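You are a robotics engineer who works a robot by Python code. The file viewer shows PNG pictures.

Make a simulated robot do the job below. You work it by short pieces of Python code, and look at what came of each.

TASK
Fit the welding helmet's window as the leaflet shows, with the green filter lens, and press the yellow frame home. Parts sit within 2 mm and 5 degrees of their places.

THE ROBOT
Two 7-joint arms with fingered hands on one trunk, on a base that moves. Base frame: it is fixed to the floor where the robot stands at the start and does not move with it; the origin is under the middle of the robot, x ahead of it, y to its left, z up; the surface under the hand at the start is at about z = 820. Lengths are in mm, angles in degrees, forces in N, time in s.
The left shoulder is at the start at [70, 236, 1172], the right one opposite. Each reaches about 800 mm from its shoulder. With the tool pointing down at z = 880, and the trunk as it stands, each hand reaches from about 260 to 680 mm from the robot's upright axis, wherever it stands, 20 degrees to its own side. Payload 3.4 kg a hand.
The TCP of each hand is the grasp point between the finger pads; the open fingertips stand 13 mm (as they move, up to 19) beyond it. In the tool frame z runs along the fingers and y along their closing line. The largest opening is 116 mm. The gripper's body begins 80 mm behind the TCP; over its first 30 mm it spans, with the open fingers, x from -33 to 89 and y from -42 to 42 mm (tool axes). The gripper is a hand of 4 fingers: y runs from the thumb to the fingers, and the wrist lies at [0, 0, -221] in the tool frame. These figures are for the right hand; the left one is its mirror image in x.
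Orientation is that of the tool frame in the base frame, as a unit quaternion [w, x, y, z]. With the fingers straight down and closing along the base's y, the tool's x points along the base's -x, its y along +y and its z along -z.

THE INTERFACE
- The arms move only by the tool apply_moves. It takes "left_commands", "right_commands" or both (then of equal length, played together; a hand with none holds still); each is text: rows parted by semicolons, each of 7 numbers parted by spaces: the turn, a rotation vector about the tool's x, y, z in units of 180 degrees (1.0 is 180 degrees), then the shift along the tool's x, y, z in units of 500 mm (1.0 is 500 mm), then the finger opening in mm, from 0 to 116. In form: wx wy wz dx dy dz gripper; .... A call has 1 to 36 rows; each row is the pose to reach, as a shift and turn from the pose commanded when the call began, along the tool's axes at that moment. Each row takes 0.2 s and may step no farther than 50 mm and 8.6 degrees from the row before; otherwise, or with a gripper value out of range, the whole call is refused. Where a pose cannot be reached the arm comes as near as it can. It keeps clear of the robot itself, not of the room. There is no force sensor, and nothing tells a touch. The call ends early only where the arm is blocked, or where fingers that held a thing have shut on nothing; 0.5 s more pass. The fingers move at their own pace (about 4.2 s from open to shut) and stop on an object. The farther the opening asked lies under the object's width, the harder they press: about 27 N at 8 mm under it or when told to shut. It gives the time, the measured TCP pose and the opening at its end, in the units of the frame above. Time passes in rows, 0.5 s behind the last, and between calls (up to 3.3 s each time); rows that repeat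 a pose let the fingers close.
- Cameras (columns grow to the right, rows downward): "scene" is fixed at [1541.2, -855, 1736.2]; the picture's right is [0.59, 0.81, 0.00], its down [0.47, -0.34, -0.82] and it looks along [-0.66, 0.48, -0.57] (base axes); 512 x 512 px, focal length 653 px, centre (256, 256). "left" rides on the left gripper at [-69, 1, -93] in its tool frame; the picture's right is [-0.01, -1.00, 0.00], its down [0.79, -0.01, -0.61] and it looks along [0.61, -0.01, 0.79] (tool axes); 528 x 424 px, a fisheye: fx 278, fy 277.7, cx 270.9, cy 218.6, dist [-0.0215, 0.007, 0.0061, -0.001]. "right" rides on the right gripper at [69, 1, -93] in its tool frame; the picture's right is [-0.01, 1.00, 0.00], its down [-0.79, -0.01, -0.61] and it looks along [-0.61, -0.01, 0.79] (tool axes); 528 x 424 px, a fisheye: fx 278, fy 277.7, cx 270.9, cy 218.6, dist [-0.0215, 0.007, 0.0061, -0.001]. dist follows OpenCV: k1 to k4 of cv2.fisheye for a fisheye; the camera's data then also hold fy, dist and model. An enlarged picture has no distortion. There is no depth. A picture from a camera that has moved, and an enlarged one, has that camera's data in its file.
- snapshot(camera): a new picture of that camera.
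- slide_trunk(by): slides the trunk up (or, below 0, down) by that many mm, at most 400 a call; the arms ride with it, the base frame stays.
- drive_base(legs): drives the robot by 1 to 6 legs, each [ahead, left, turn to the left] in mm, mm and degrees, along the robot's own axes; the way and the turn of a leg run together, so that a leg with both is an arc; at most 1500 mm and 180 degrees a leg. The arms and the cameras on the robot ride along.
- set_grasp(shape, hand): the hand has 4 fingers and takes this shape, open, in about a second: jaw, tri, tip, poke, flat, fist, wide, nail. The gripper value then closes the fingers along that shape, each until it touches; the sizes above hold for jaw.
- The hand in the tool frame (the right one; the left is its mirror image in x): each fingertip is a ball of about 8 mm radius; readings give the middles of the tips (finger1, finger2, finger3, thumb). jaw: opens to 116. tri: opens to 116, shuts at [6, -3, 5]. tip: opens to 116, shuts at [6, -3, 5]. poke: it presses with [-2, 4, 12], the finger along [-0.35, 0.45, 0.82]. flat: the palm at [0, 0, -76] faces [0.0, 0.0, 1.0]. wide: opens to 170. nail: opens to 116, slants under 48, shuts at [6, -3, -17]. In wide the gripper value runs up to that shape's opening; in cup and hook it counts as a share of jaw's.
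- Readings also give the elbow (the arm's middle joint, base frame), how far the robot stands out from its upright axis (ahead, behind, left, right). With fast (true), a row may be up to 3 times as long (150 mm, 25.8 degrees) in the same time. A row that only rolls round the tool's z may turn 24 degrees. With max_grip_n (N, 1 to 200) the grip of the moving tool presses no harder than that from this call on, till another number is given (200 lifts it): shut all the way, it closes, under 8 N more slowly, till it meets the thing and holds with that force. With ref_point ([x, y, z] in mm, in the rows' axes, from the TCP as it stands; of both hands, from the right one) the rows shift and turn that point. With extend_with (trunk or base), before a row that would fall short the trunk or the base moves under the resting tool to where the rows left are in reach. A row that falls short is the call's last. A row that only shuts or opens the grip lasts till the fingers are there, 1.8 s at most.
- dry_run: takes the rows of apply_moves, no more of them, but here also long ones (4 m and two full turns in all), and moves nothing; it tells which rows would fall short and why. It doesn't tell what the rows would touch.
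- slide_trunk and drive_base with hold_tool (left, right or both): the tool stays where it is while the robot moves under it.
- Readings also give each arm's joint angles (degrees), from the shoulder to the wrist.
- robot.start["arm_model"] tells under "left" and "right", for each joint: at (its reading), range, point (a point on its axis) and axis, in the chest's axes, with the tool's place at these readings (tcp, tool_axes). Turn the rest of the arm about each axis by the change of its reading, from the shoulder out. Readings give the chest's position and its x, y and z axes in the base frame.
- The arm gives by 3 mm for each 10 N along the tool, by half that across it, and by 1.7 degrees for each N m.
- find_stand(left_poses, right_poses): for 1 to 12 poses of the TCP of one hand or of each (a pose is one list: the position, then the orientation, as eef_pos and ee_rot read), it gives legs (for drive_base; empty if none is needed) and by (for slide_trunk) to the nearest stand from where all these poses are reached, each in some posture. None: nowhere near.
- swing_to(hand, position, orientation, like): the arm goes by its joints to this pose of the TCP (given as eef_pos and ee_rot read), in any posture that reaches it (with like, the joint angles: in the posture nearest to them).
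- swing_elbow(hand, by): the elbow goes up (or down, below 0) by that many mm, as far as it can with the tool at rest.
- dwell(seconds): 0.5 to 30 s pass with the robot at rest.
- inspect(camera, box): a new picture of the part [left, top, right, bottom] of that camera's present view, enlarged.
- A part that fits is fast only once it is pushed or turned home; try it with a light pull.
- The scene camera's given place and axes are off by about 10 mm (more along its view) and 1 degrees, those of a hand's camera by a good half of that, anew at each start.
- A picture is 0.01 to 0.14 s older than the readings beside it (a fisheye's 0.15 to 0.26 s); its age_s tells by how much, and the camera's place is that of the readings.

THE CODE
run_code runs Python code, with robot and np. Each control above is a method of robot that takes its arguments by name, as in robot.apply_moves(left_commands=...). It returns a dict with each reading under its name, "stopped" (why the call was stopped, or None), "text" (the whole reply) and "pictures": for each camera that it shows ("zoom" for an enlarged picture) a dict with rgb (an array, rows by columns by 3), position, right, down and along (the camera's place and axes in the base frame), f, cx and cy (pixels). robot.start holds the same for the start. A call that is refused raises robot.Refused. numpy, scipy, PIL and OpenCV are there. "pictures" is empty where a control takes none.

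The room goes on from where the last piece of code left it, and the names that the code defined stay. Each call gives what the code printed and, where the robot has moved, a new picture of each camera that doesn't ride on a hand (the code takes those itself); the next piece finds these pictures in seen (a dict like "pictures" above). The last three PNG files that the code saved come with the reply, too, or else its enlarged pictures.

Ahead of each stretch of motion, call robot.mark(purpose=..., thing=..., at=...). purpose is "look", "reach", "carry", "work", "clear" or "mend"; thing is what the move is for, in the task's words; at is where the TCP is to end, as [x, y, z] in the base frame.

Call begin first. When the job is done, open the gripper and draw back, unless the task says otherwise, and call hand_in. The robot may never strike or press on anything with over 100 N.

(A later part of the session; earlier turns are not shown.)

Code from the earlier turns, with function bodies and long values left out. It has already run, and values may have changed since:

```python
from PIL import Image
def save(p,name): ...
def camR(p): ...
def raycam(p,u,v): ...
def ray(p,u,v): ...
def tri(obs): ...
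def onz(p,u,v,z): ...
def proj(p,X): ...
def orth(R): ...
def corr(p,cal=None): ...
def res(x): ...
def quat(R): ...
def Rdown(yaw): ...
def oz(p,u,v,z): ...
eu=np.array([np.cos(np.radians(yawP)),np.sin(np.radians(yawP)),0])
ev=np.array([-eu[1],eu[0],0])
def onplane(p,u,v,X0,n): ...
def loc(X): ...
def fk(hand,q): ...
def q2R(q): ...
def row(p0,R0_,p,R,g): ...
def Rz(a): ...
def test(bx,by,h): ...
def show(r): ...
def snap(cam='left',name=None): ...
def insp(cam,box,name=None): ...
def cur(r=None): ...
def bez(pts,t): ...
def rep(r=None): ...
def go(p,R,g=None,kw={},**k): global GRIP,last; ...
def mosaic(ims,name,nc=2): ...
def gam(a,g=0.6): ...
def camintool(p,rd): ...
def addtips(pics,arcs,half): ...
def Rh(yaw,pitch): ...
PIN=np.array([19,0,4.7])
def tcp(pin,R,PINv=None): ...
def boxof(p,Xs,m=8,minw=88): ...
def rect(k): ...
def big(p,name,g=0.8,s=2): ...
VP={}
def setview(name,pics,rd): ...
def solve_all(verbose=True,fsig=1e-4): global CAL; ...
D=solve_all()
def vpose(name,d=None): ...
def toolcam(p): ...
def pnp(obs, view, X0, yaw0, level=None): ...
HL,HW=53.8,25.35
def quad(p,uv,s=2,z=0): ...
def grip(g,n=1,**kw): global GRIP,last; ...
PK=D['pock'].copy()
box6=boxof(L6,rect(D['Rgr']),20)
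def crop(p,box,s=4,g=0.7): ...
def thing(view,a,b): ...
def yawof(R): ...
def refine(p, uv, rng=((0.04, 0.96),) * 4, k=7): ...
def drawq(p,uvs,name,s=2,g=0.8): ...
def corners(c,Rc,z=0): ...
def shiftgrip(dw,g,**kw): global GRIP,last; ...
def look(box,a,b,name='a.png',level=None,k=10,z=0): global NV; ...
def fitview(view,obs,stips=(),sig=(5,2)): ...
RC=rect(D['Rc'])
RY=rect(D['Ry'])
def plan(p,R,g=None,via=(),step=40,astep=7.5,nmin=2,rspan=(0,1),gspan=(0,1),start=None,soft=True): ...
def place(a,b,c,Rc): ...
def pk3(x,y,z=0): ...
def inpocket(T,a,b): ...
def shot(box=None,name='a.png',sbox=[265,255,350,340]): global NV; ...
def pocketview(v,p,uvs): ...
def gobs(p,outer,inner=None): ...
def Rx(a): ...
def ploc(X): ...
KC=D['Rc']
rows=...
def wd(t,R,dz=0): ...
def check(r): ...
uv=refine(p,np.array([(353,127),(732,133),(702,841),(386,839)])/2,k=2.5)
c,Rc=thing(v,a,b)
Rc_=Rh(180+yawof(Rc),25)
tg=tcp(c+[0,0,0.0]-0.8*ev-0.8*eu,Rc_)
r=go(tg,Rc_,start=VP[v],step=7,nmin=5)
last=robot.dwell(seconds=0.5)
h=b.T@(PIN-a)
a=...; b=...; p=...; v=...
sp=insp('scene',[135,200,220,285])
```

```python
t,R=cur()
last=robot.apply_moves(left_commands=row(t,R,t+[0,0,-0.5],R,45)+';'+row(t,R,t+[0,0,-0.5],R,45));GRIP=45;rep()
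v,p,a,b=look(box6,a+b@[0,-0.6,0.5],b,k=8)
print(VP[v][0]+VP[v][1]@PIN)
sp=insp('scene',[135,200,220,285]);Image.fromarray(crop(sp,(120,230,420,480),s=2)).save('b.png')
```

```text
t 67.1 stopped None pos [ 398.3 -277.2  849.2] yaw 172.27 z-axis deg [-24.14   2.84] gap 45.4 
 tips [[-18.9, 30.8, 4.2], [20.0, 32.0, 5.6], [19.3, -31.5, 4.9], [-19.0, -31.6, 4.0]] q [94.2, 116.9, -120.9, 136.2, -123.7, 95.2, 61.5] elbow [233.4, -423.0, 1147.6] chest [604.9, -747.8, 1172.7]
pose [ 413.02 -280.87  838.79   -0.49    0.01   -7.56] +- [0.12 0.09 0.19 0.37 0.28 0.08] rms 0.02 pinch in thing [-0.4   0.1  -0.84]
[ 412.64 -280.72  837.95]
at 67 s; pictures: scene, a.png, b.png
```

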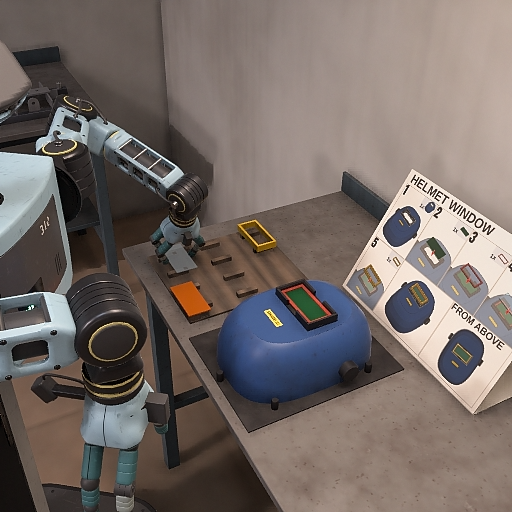

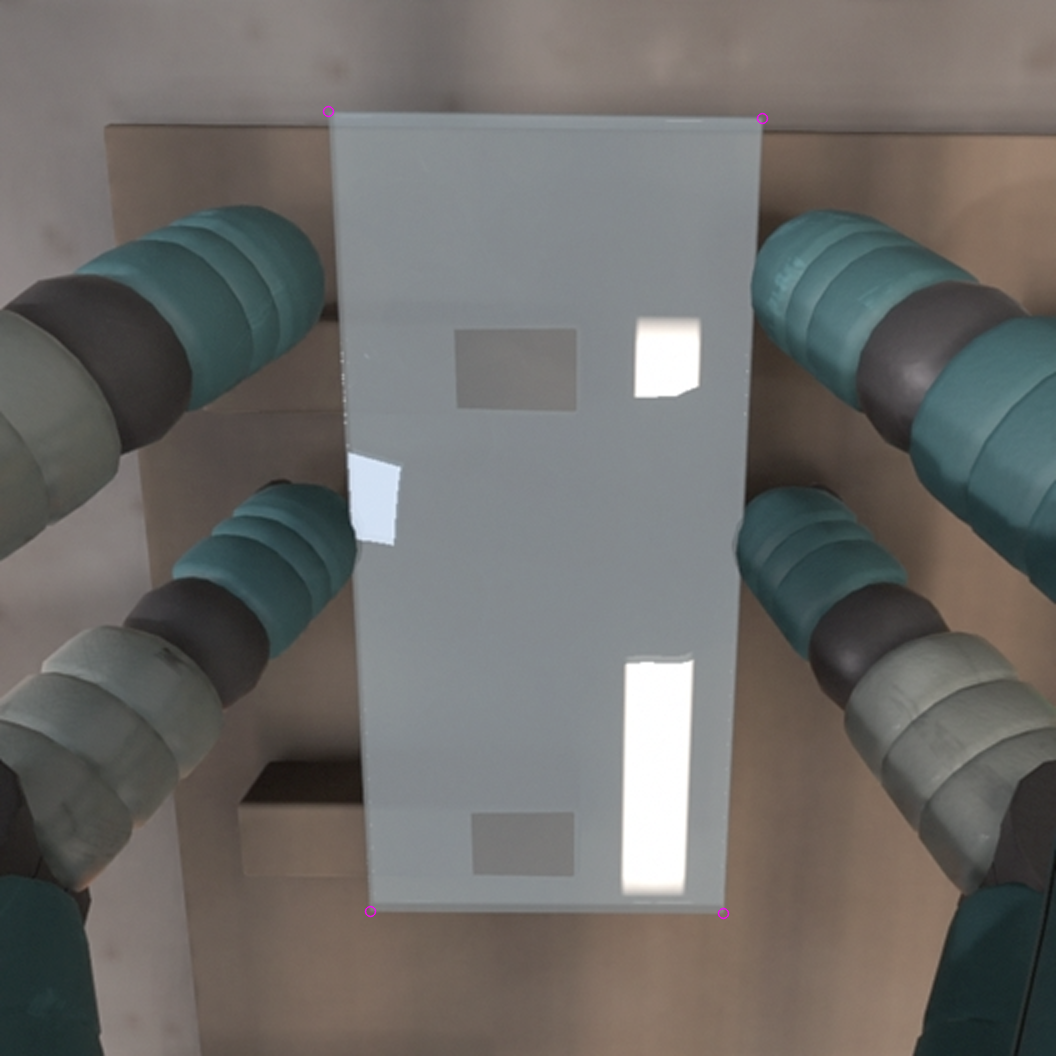

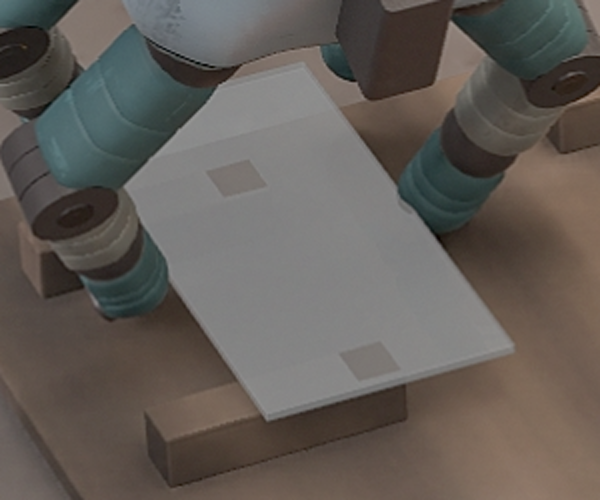

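```python
robot.mark(purpose='carry',thing='clear cover lens',at=[795.,-220.,958.])
t,R=VP[v]
r=go(t+[1,4,18],R,start=VP[v],via=[t+[0,0,9]],step=7);check(r)
v,p,a,b=look(box6,a,b,k=6)
tg,Rt=place(a,b,pk3(0,0,9),Rz(PK[3]))
t=VP[v][0]
rows,out=plan(tg,Rt,start=VP[v],via=[t+[35,85,135],tg+[-50,6,52]],step=32)
print(np.array([o[0]+o[1]@a for o in out]))
print(robot.dry_run(left_commands=rows)['text'])
```

```text
5 rows
t 68.7 stopped None pos [ 398.5 -273.7  868.4] yaw 172.27 z-axis deg [-24.14   2.84] gap 45.1 
 tips [[-18.9, 30.8, 4.2], [20.0, 32.0, 5.6], [19.3, -31.5, 4.9], [-19.0, -31.6, 4.0]] q [94.6, 117.9, -117.4, 137.1, -121.4, 97.9, 59.9] elbow [230.9, -424.6, 1150.5] chest [604.8, -747.7, 1172.7]
pose [ 413.16 -276.64  856.61    0.05    0.55   -7.65] +- [0.12 0.09 0.19 0.37 0.28 0.08] rms 0.07 pinch in thing [-0.16  0.22 -0.03]
[[ 414.88 -272.97  862.49]
 [ 419.85 -265.4   874.84]
 [ 430.71 -254.86  892.76]
 [ 449.91 -243.32  913.59]
 [ 473.27 -234.28  931.19]
 [ 499.34 -227.44  945.71]
 [ 527.14 -222.4   957.54]
 [ 556.04 -218.81  967.03]
 [ 585.66 -216.4   974.48]
 [ 615.74 -214.98  980.07]
 [ 646.13 -214.38  983.9 ]
 [ 676.7  -214.5   985.98]
 [ 707.32 -215.26  986.19]
 [ 737.85 -216.6   984.21]
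 [ 768.02 -218.49  979.29]
 [ 790.36 -220.29  972.38]
 [ 803.83 -221.59  965.26]
 [ 809.34 -222.2   960.77]
 [ 810.06 -222.29  960.04]]
every row is in reach
left fingertips at the last pose, as now bent (base frame): [[772.0, -247.0, 976.0], [805.0, -253.0, 960.0], [814.0, -189.0, 960.0], [779.0, -186.0, 975.0]]
at 69 s; pictures: scene, a.png
```

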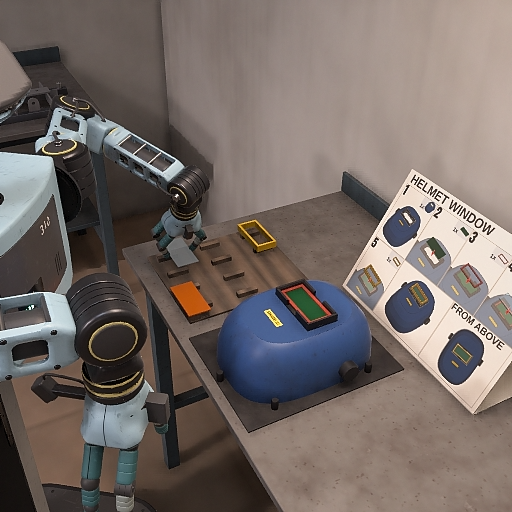

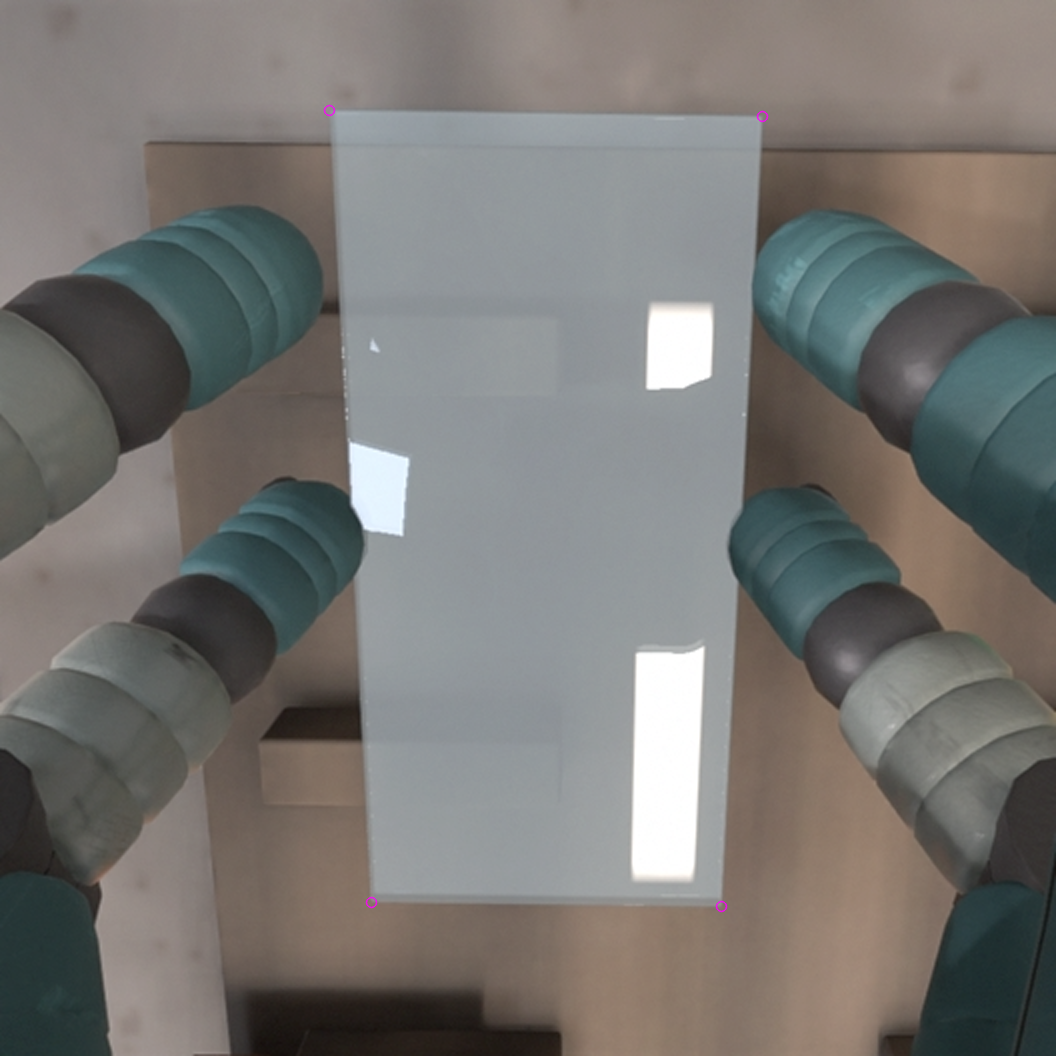

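```python
last=robot.dwell(seconds=0.6)
v,p,a,b=look(box6,a,b,k=6)
h=b.T@(PIN-a)
if h[2]<0.15:
    tg,Rt=place(a,b,pk3(0,0,9),Rz(PK[3])); t=VP[v][0]
    r=go(tg,Rt,start=VP[v],via=[t+[35,85,135],tg+[-50,6,52]],step=32);check(r)
    v,p,sp=shot(box6)
```

```text
pose [ 413.53 -276.51  857.2    -0.26    0.61   -7.53] +- [0.11 0.09 0.19 0.37 0.28 0.08] rms 0.03 pinch in thing [-0.46 -0.01 -0.68]
19 rows
t 74.4 stopped None pos [ 794.6 -218.6  971.5] yaw 172.46 z-axis deg [-23.8    3.02] gap 45.2 
 tips [[-18.9, 30.8, 4.2], [18.4, 30.8, 5.3], [18.4, -31.1, 5.1], [-19.0, -31.6, 4.0]] q [104.2, 28.5, -112.2, 73.8, -78.2, 103.2, 78.5] elbow [585.6, -279.7, 1223.2] chest [607.3, -746.3, 1171.9]
l35 pinch by readings [ 808.2  -221.36  958.64]
at 74 s; pictures: scene, a.png, b.png
```

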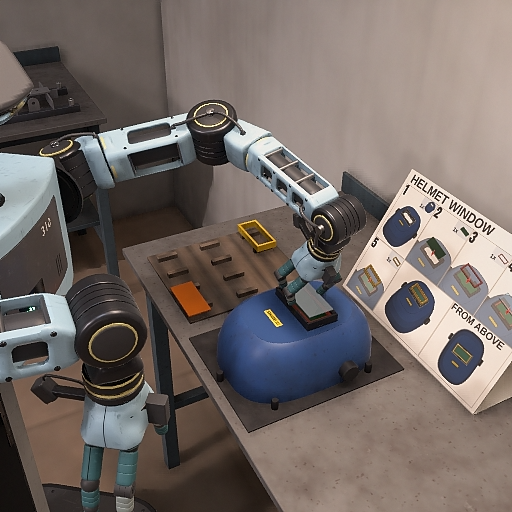

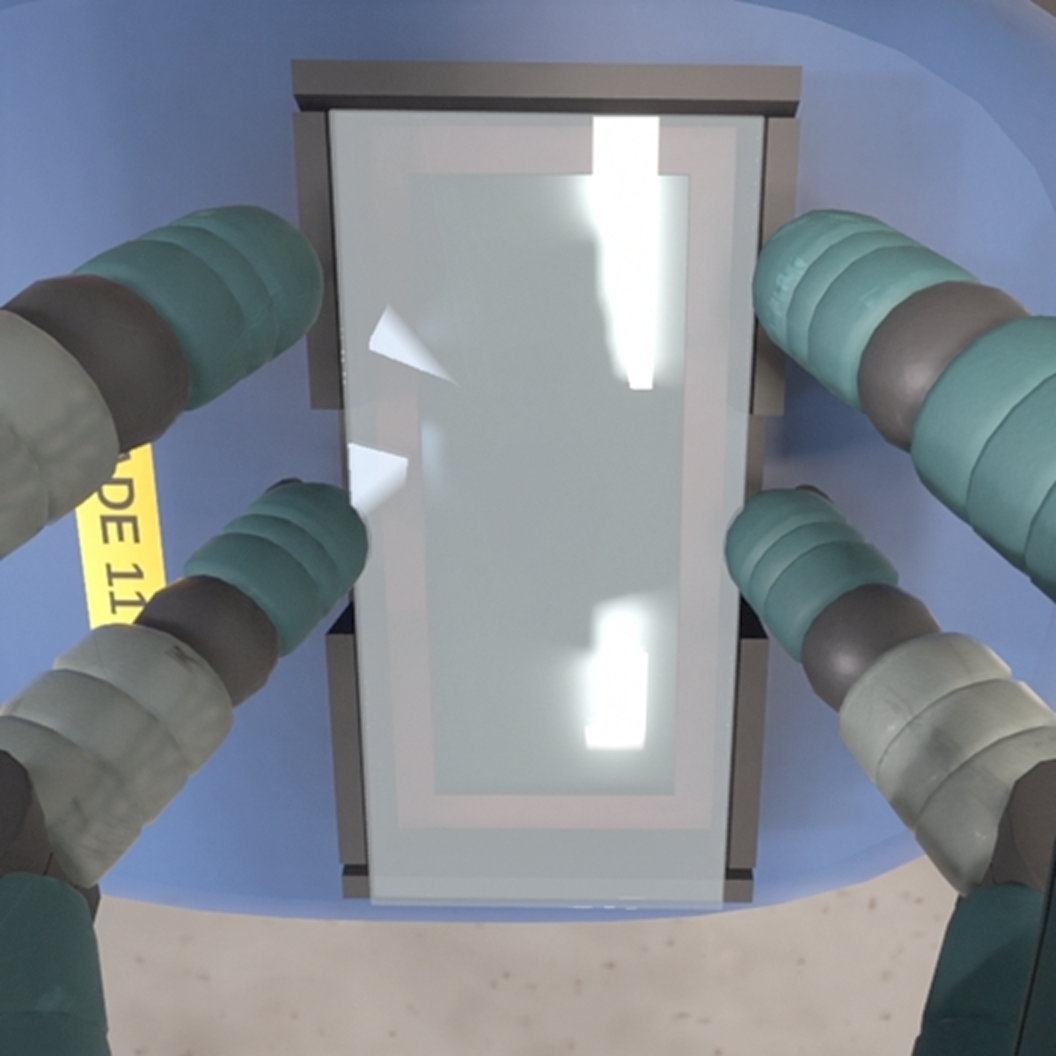

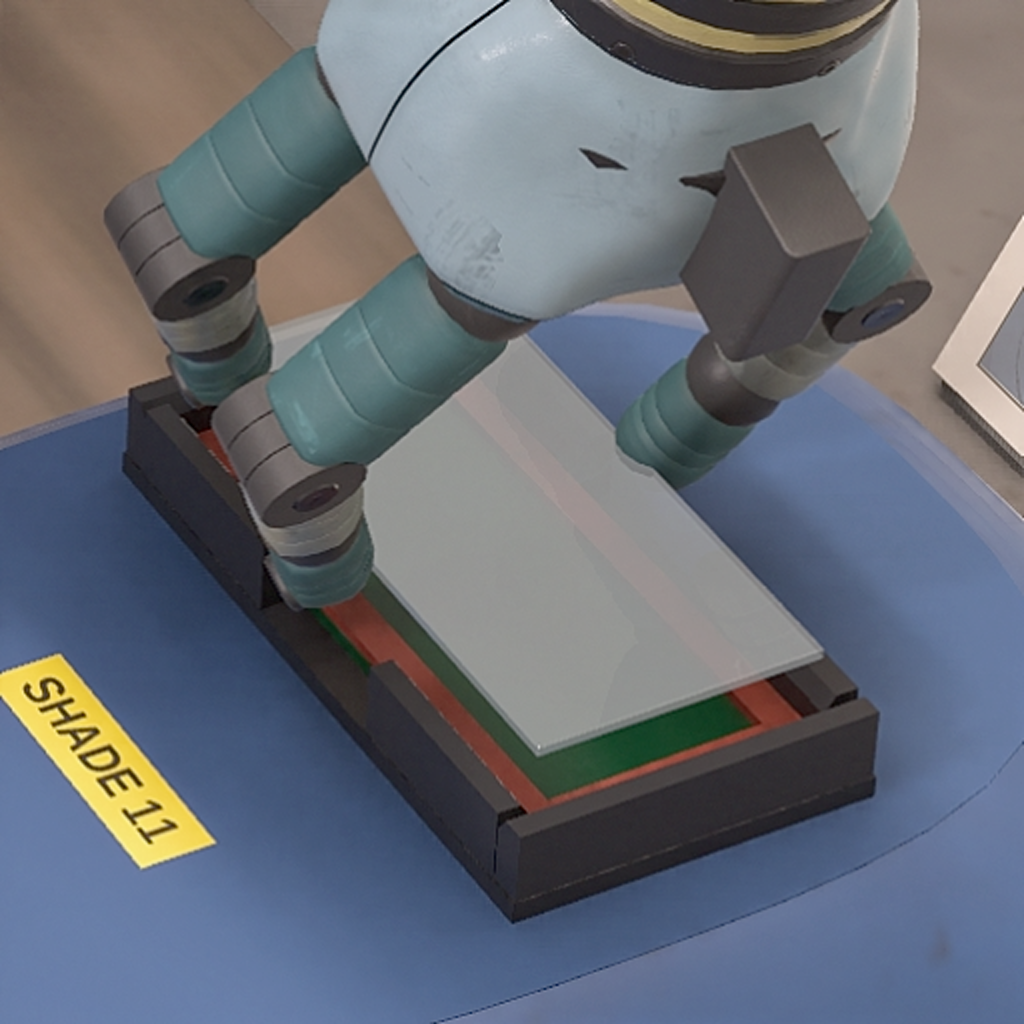

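```python
a,b=pnp(quad(p,[(329,110),(764,117),(722,909),(372,906)]),v,pk3(0,0,9),-7.5)
T=pocketview(v,p,[(291,59),(802,67),(752,902),(343,897),(311,408),(784,415),(769,639),(327,633)])
inpocket(T,a,b)
print([2*proj(corr(sp),X) for X in corners(T[0]+T[1]@a,T[1]@b)][2:],'seen (824,651) (540,749)')
tg,Rt=place(a,b,pk3(0,0,-2.0),Rz(PK[3]))
r=go(tg,Rt,start=T,step=5,nmin=5);check(r)
v,p,sp=shot(box6)
```

```text
pose [ 808.46 -221.49  959.17   -0.15    0.16   -7.6 ] +- [0.11 0.09 0.19 0.37 0.28 0.08] rms 0.21 pinch in thing [-0.27  0.09 -0.52]
l35 pinch [ 810.55 -221.77  959.85] offset [ 2.35 -0.41  1.2  -0.07  0.04  0.05] +- [0.11 0.1  0.18 0.23 0.18 0.08] rms 0.49
in pocket frame: centre [0.69 0.49 9.33] rot [-0.23  0.19 -0.03]
[array([828.79, 655.48]), array([543.21, 752.46])] seen (824,651) (540,749)
5 rows
t 75.7 stopped None pos [ 791.6 -219.1  961.7] yaw 172.57 z-axis deg [-23.56   3.45] gap 45.2 
 tips [[-18.9, 30.8, 4.2], [18.5, 30.6, 4.0], [18.4, -31.1, 5.1], [-19.0, -31.6, 4.0]] q [103.3, 28.7, -112.6, 74.5, -79.1, 101.9, 79.1] elbow [580.3, -282.5, 1218.5] chest [607.4, -746.5, 1171.9]
l36 pinch by readings [ 806.81 -221.55  948.6 ]
at 78 s; pictures: scene, a.png, b.png
```

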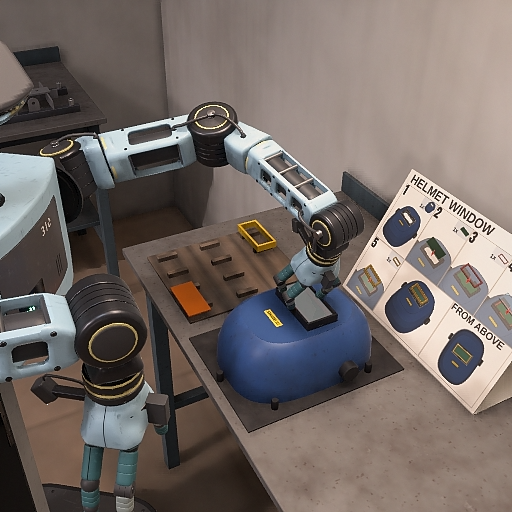

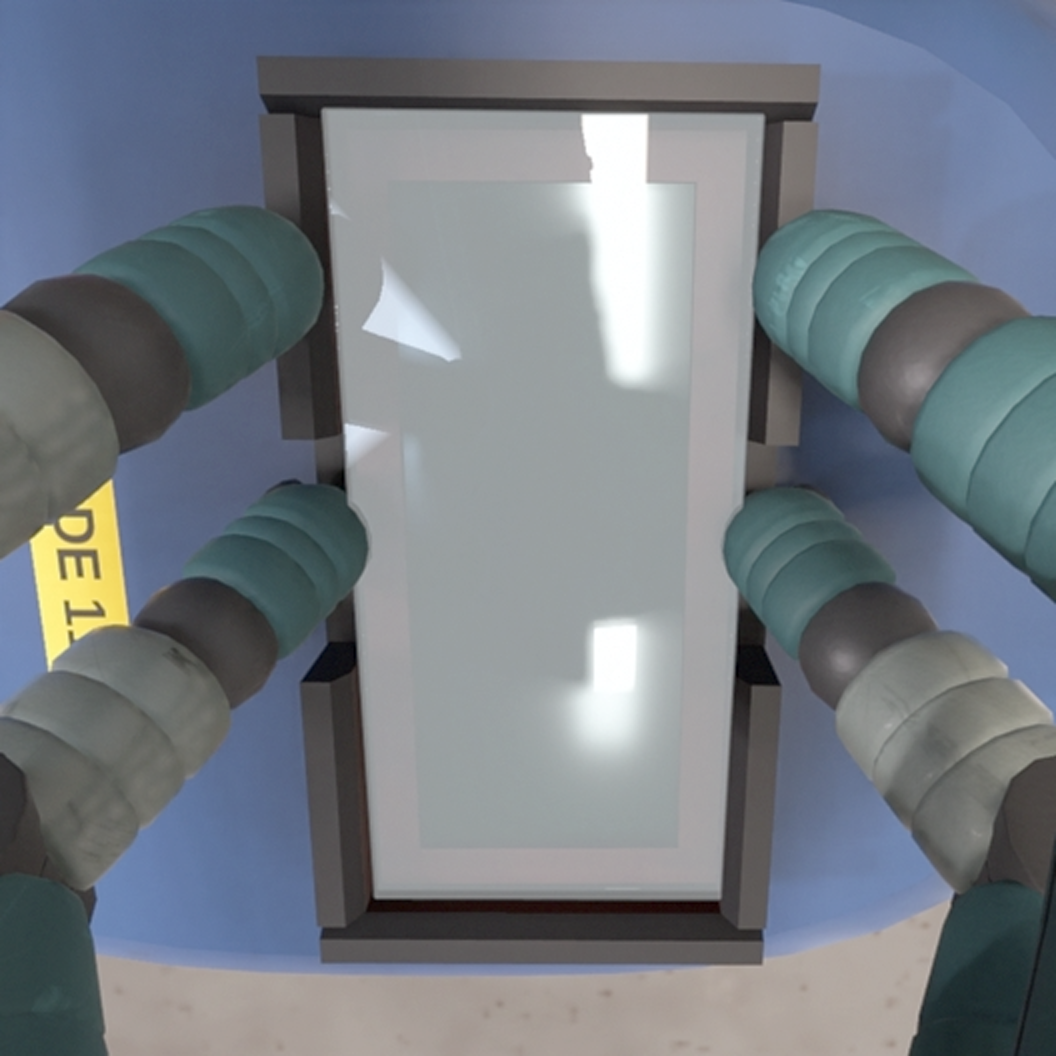

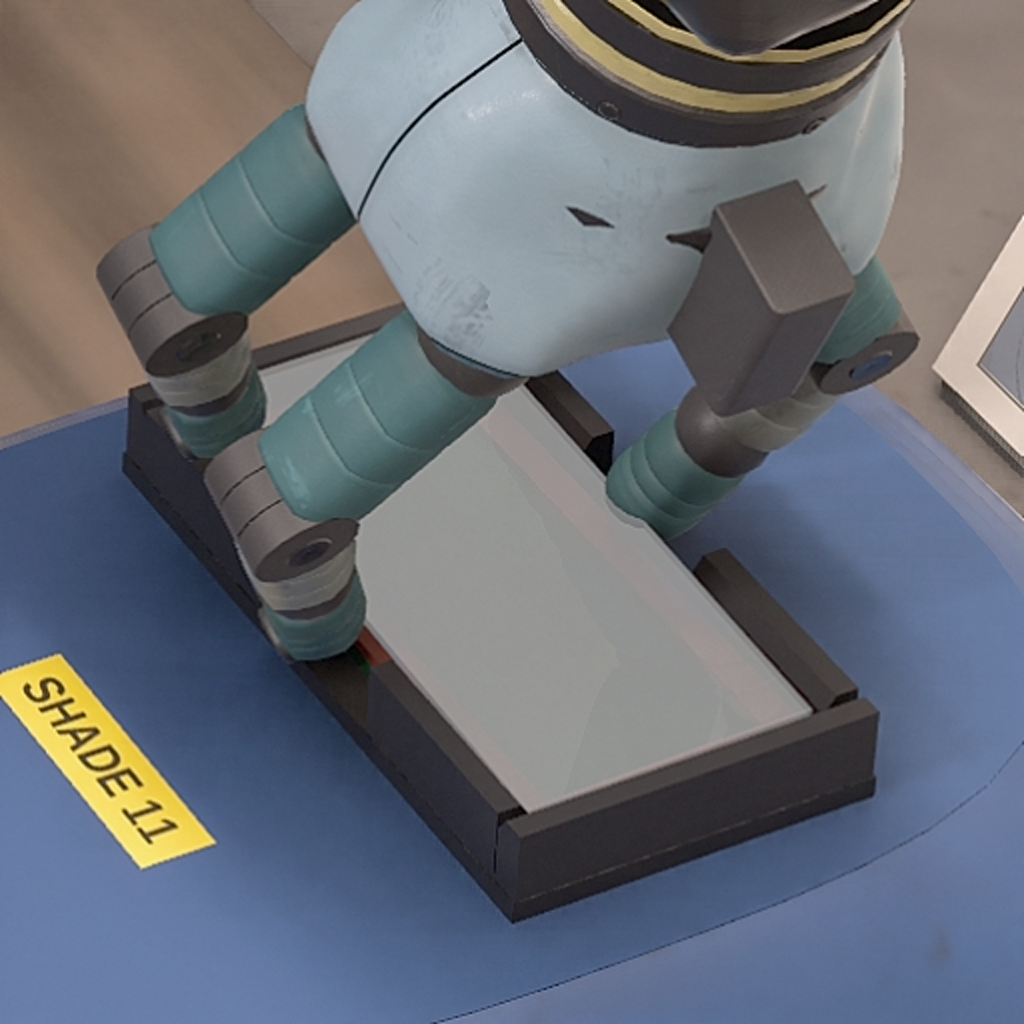

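```python
a,b=pnp(quad(p,[(321,107),(764,114),(720,901),(374,899)]),v,pk3(0,0,0),-7.5)
T=pocketview(v,p,[(257,56),(821,65),(762,965),(322,962),(282,439),(799,446),(780,685),(301,682)])
inpocket(T,a,b)
tg,Rt=place(a,b,pk3(0,0,-3.0),T[1]@b)
r=go(tg,Rt,start=T,via=[tg+[0,0,1.2]],step=5,nmin=3);check(r)
v,p,sp=shot(box6)
```

```text
pose [ 807.   -221.88  949.33    0.22    1.7    -7.48] +- [0.11 0.09 0.19 0.37 0.26 0.08] rms 0.35 pinch in thing [-0.21  0.3  -0.73]
l36 pinch [ 808.43 -221.3   949.24] offset [ 1.63  0.25  0.63 -0.11  0.04  0.07] +- [0.08 0.08 0.15 0.21 0.16 0.08] rms 0.61
in pocket frame: centre [-1.51  0.46 -1.08] rot [0.1  1.73 0.1 ]
3 rows
t 82.6 stopped None pos [ 794.5 -220.6  959.1] yaw 172.54 z-axis deg [-23.57   3.34] gap 44.9 
 tips [[-18.9, 30.8, 4.2], [19.1, 31.2, 4.4], [18.4, -31.1, 5.1], [-19.0, -31.6, 4.0]] q [103.0, 28.3, -112.6, 74.1, -79.0, 101.8, 79.2] elbow [585.4, -280.5, 1218.6] chest [607.4, -746.3, 1171.9]
l37 pinch by readings [ 810.02 -223.    946.68]
at 83 s; pictures: scene, a.png, b.png
```

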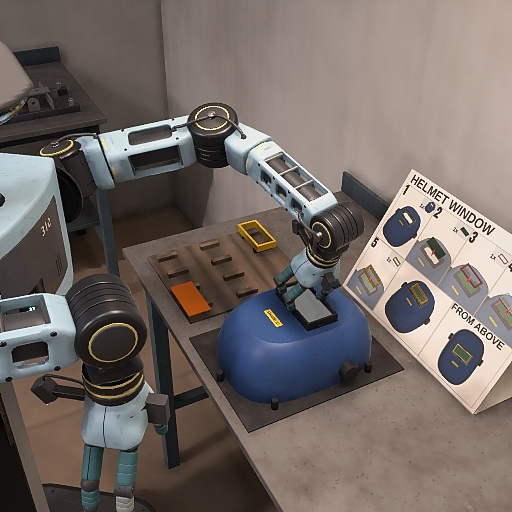

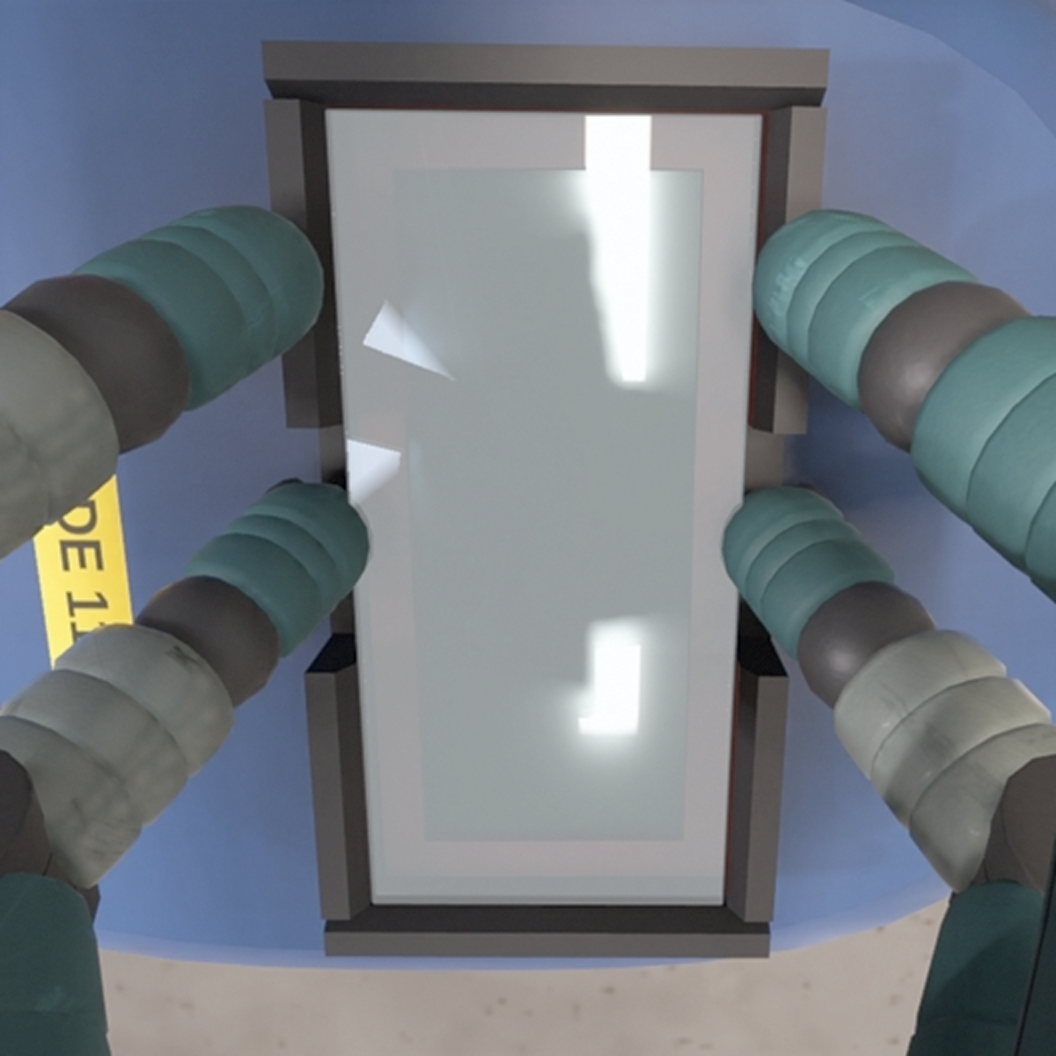

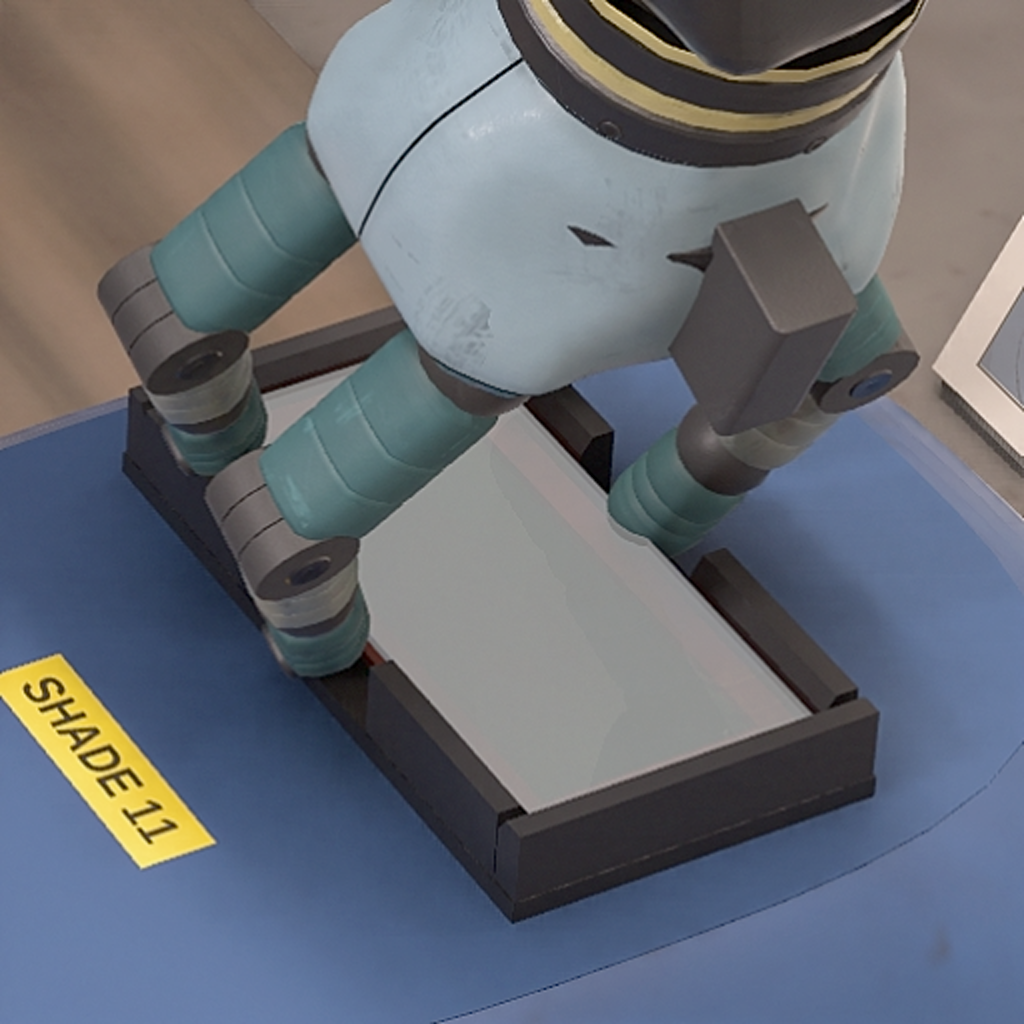

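```python
t,R=VP[v]
robot.mark(purpose='clear',thing='clear cover lens',at=[float(x) for x in t+[-12,3,43]])
rows=[row(t,R,t,R,58)]+[row(t,R,t+[dx,-dx/4,dz],R,g) for dx,dz,g in ((0,5,62),(0,16,67),(-3,30,72),(-9,40,77),(-12,43,80))]
last=robot.apply_moves(left_commands=';'.join(rows));GRIP=80;rep();check(last)
v,p,sp=shot()
```

```text
t 84.7 stopped None pos [ 781.9 -216.8 1002.6] yaw 172.70 z-axis deg [-23.47   3.42] gap 81.4 
 tips [[-19.0, 48.3, 4.8], [19.2, 47.2, 4.4], [19.9, -48.4, 5.3], [-19.3, -48.2, 4.5]] q [107.6, 31.2, -111.0, 76.8, -77.7, 106.3, 78.6] elbow [570.7, -278.9, 1240.4] chest [607.2, -746.3, 1171.9]
l38 pinch by readings [ 796.85 -219.16  990.35]
at 85 s; pictures: scene, a.png, b.png
```

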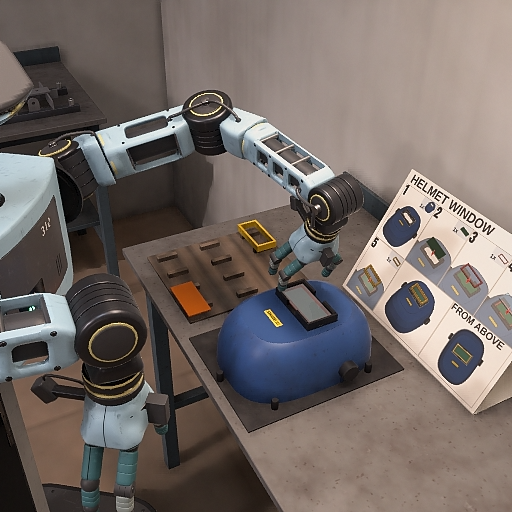

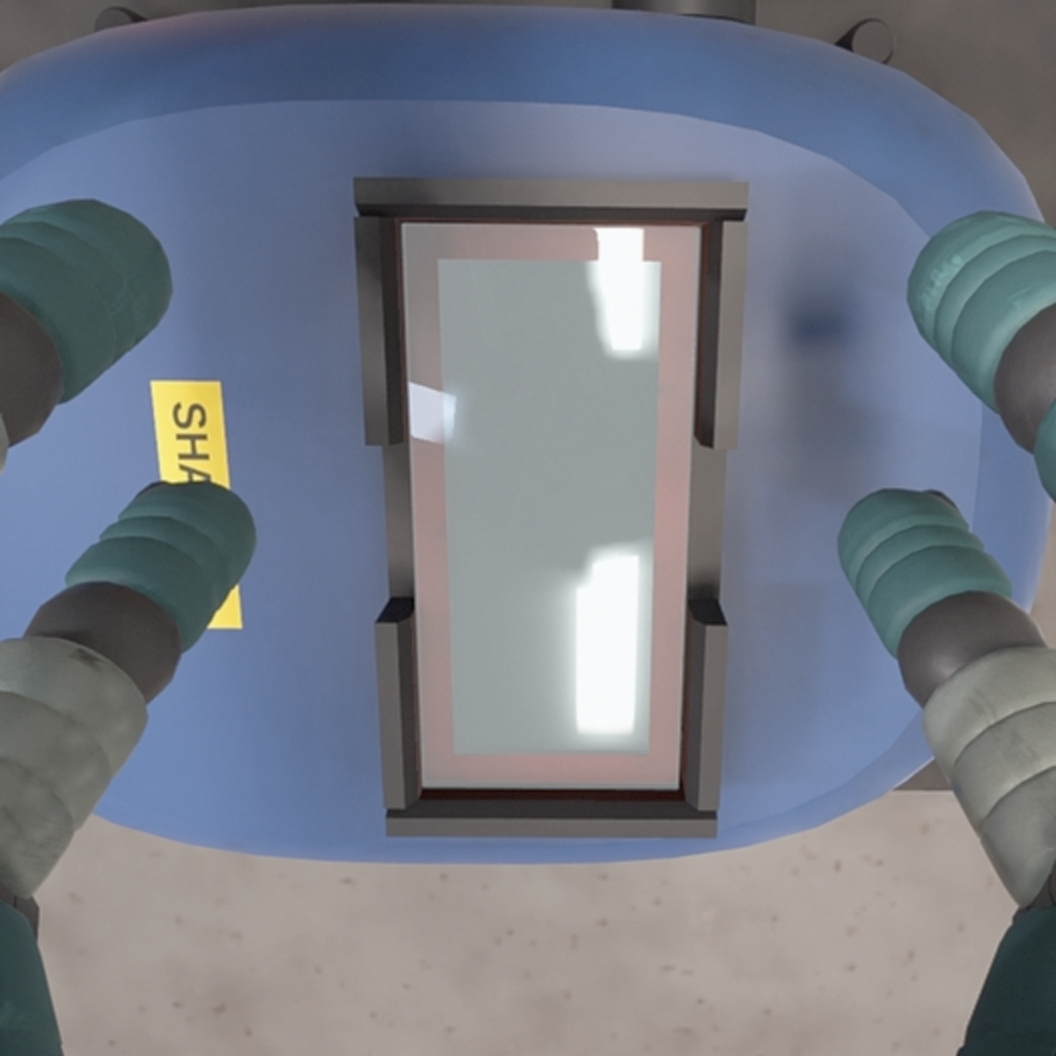

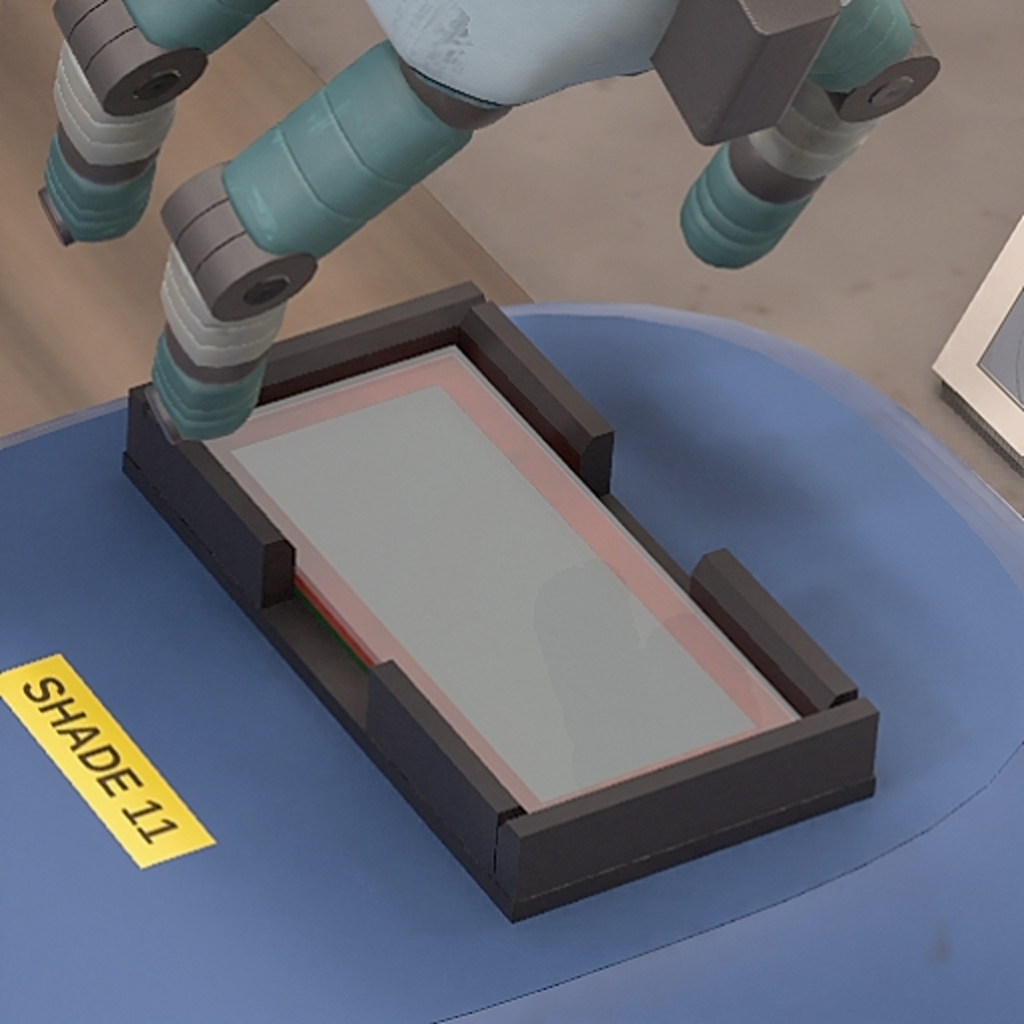

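```python
a,b=pnp(quad(p,[(401,222),(702,226),(679,790),(422,788)]),v,pk3(0,0,-5),-7.5)
T=pocketview(v,p,[(353,177),(749,183),(717,837),(387,835),(366,444),(737,449),(727,626),(375,622)])
inpocket(T,a,b)
KY=D['Ry'];Ry_=Rdown(KY[3]+90);MID=np.array([0,0,4.7])
tg=tcp(KY[:3]+[0,0,17],Ry_,MID)
rows,out=plan(tg,Ry_,116,start=VP[v],via=[[560,-150,1020],tg+[0,0,90]],step=40,rspan=(0,0.93))
d=robot.dry_run(left_commands=rows)['text'];print(d)
if d.startswith('every'):
    robot.mark(purpose='reach',thing='yellow frame',at=[float(x) for x in tg-[0,0,21]])
    last=robot.apply_moves(left_commands=rows);GRIP=116;rep();check(last)
    boxy=[95,35,425,365]
    v,p,sp=shot(boxy,sbox=[215,180,300,265])
    print([2*proj(corr(p),X) for X in RY],VP[v][0]+VP[v][1]@MID)
```

```text
pose [ 807.19 -222.05  946.9     0.12    0.37   -7.64] +- [0.14 0.12 0.43 0.65 0.51 0.11] rms 0.18 pinch in thing [-10.91   1.58  43.38]
l38 pinch [ 799.48 -219.61  990.05] offset [ 2.62 -0.44 -0.29 -0.09 -0.01  0.01] +- [0.21 0.23 0.3  0.26 0.23 0.1 ] rms 0.33
in pocket frame: centre [-0.2  -0.31 -4.43] rot [ 0.03  0.34 -0.11]
every row is in reach
left fingertips at the last pose, as now bent (base frame): [[403.0, -58.0, 868.0], [400.0, -95.0, 868.0], [494.0, -107.0, 868.0], [498.0, -69.0, 868.0]]
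t 89.1 stopped None pos [448.8 -81.9 875. ] yaw 82.87 z-axis deg [ 0.07 -0.25] gap 116.1 
 tips [[-19.5, 66.1, 5.2], [18.6, 65.8, 5.4], [18.8, -67.3, 5.0], [-18.9, -65.5, 5.0]] q [113.6, 96.5, -124.1, 87.5, -92.0, 79.3, -60.4] elbow [290.7, -338.8, 1150.1] chest [604.0, -746.3, 1172.9]
l39 pinch by readings [ 445.63 -100.69  869.61]
[array([274.51, 634.85]), array([183.32, 383.29]), array([876.99, 393.55]), array([800.96, 640.61])] [447.98 -81.83 869.55]
at 89 s; pictures: scene, a.png, b.png
```

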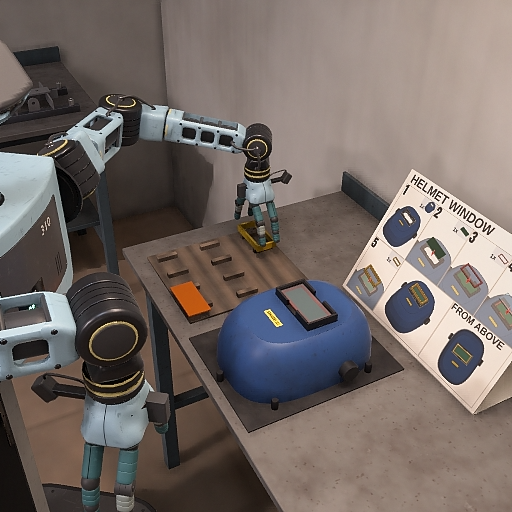

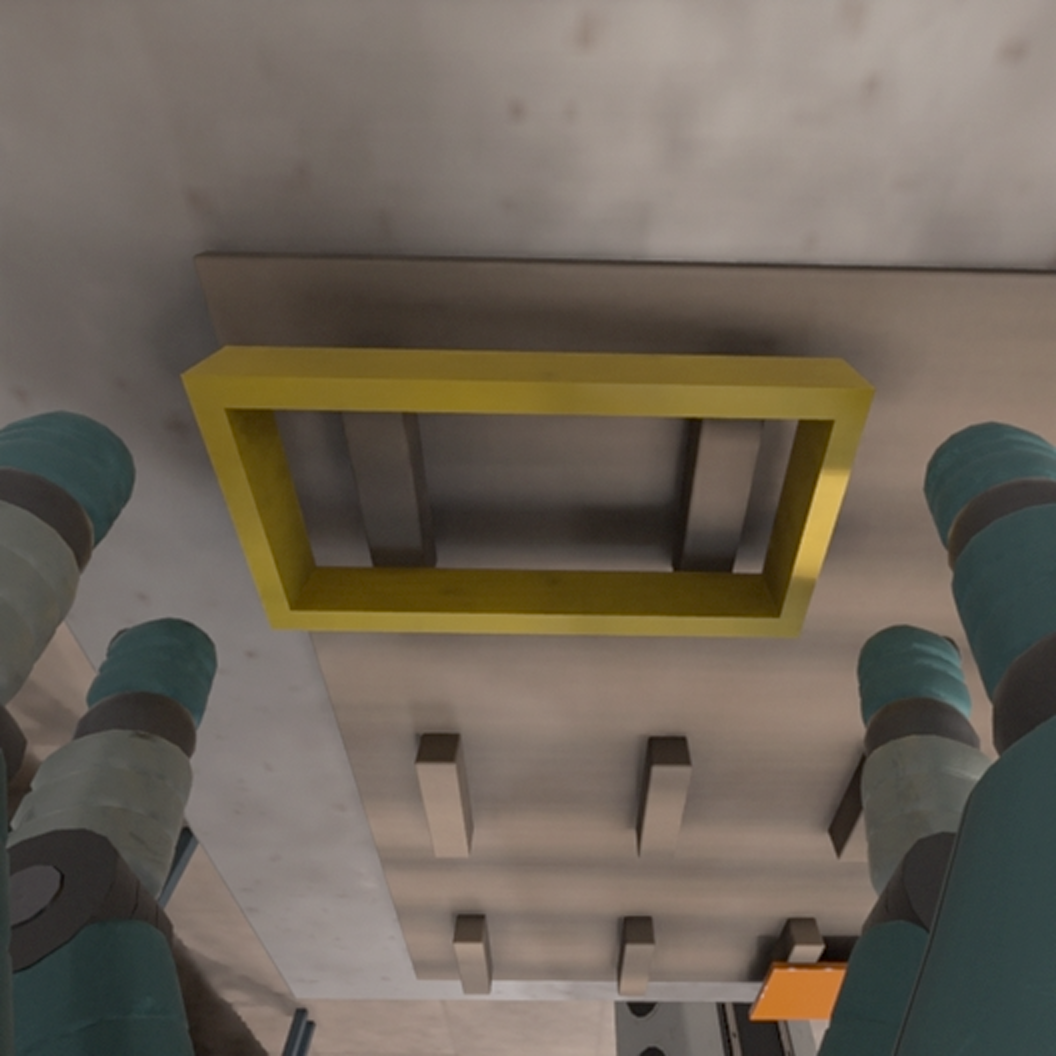

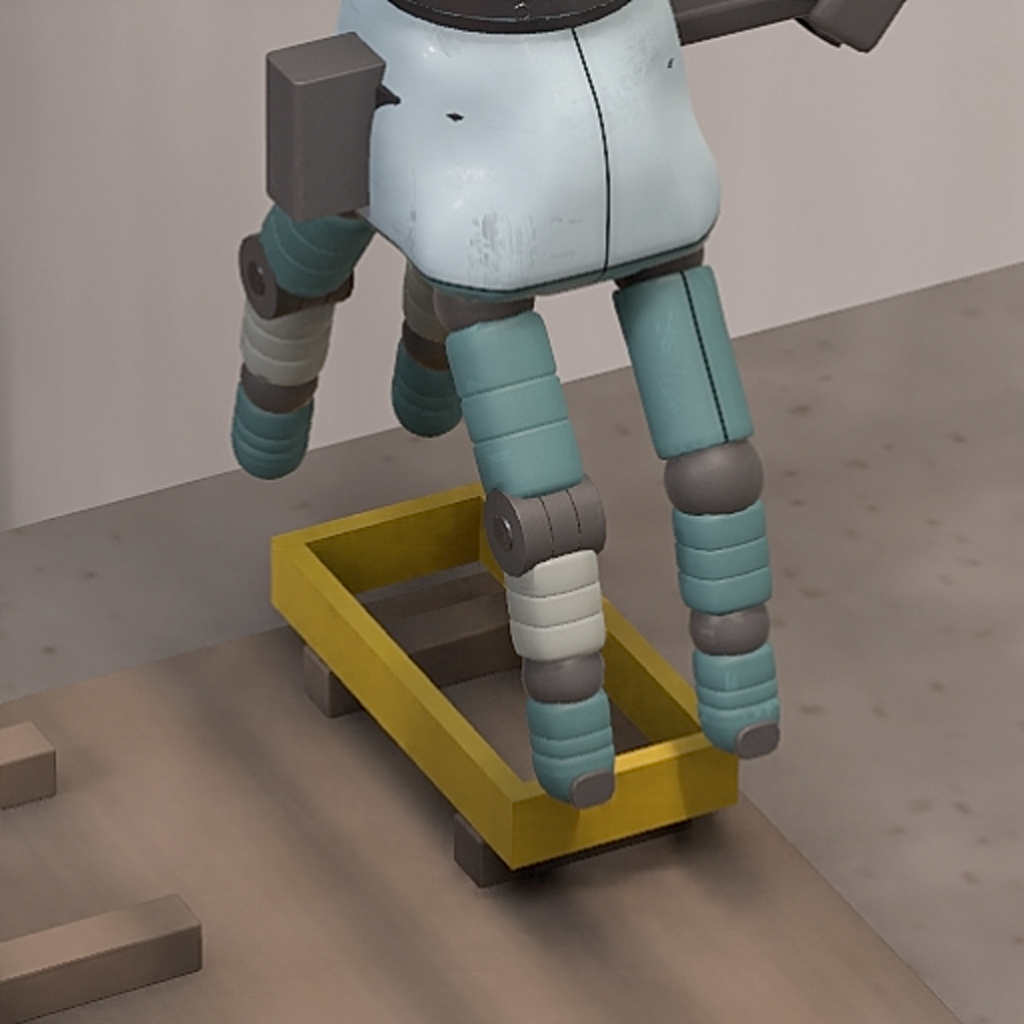

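```python
ay,by=pnp(quad(p,[(272,628),(182,375),(876,391),(799,637)]),v,KY[:3],-7.2,level=0.2)
c,Rc=thing(v,ay,by);print('mid in frame',by.T@(MID-ay))
print('inner',[Rc.T@(oz(p,u/2,w/2,c[2])-c) for u,w in ((224,408),(835,420),(780,617),(291,609))])
print('bottom',[Rc.T@(onplane(p,u/2,w/2,c+Rc@[s*HL,0,0],Rc[:,0])-c) for u,w,s in ((225,346,-1),(839,358,1))],[Rz(KY[3]).T@(onplane(sp,u/2,w/2,RY[0],Rc[:,1])-KY[:3]) for u,w in ((513,802),(512,870),(272,538),(272,603))])
tg=tcp((KY[:3]+c)/2*[1,1,0]+[0,0,KY[2]-2.6],Ry_,MID)
r=go(tg,Ry_,start=VP[v],step=8,nmin=5);check(r)
boxy=[95,60,425,390]
v,p,sp=shot(boxy,sbox=[215,180,300,265]);print(VP[v][0]+VP[v][1]@MID)
```

```text
pose [447.33 -80.6  853.49   0.06  -0.01  -7.62] +- [0.13 0.12 0.19 0.18 0.18 0.13] rms 0.31 pinch in thing [  0.98 -20.12  16.15]
mid in frame [ 0.81 -1.12 16.06]
inner [array([-49.05,  20.25,  -0.02]), array([48.69, 20.48, -0.03]), array([ 48.8 , -20.06,   0.02]), array([-48.65, -20.19,   0.03])]
bottom [array([-53.8 ,  25.53, -15.05]), array([ 53.8 ,  25.27, -17.39])] [array([ 54.86, -26.24,   0.86]), array([ 54.83, -26.22, -15.47]), array([-53.21, -25.4 ,   0.31]), array([-53.45, -25.38, -15.83])]
5 rows
t 90.5 stopped None pos [447.6 -81.4 854.7] yaw 82.87 z-axis deg [ 0.07 -0.25] gap 116.1 
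 tips [[-19.5, 66.1, 5.2], [18.6, 65.8, 5.4], [18.8, -67.3, 5.0], [-18.9, -65.5, 5.0]] q [111.4, 95.0, -126.1, 86.2, -90.7, 75.2, -60.5] elbow [292.6, -335.1, 1156.6] chest [604.0, -746.3, 1172.9]
l40 pinch by readings [ 445.69 -100.62  851.03]
[448.03 -81.76 850.94]
at 91 s; pictures: scene, a.png, b.png
```

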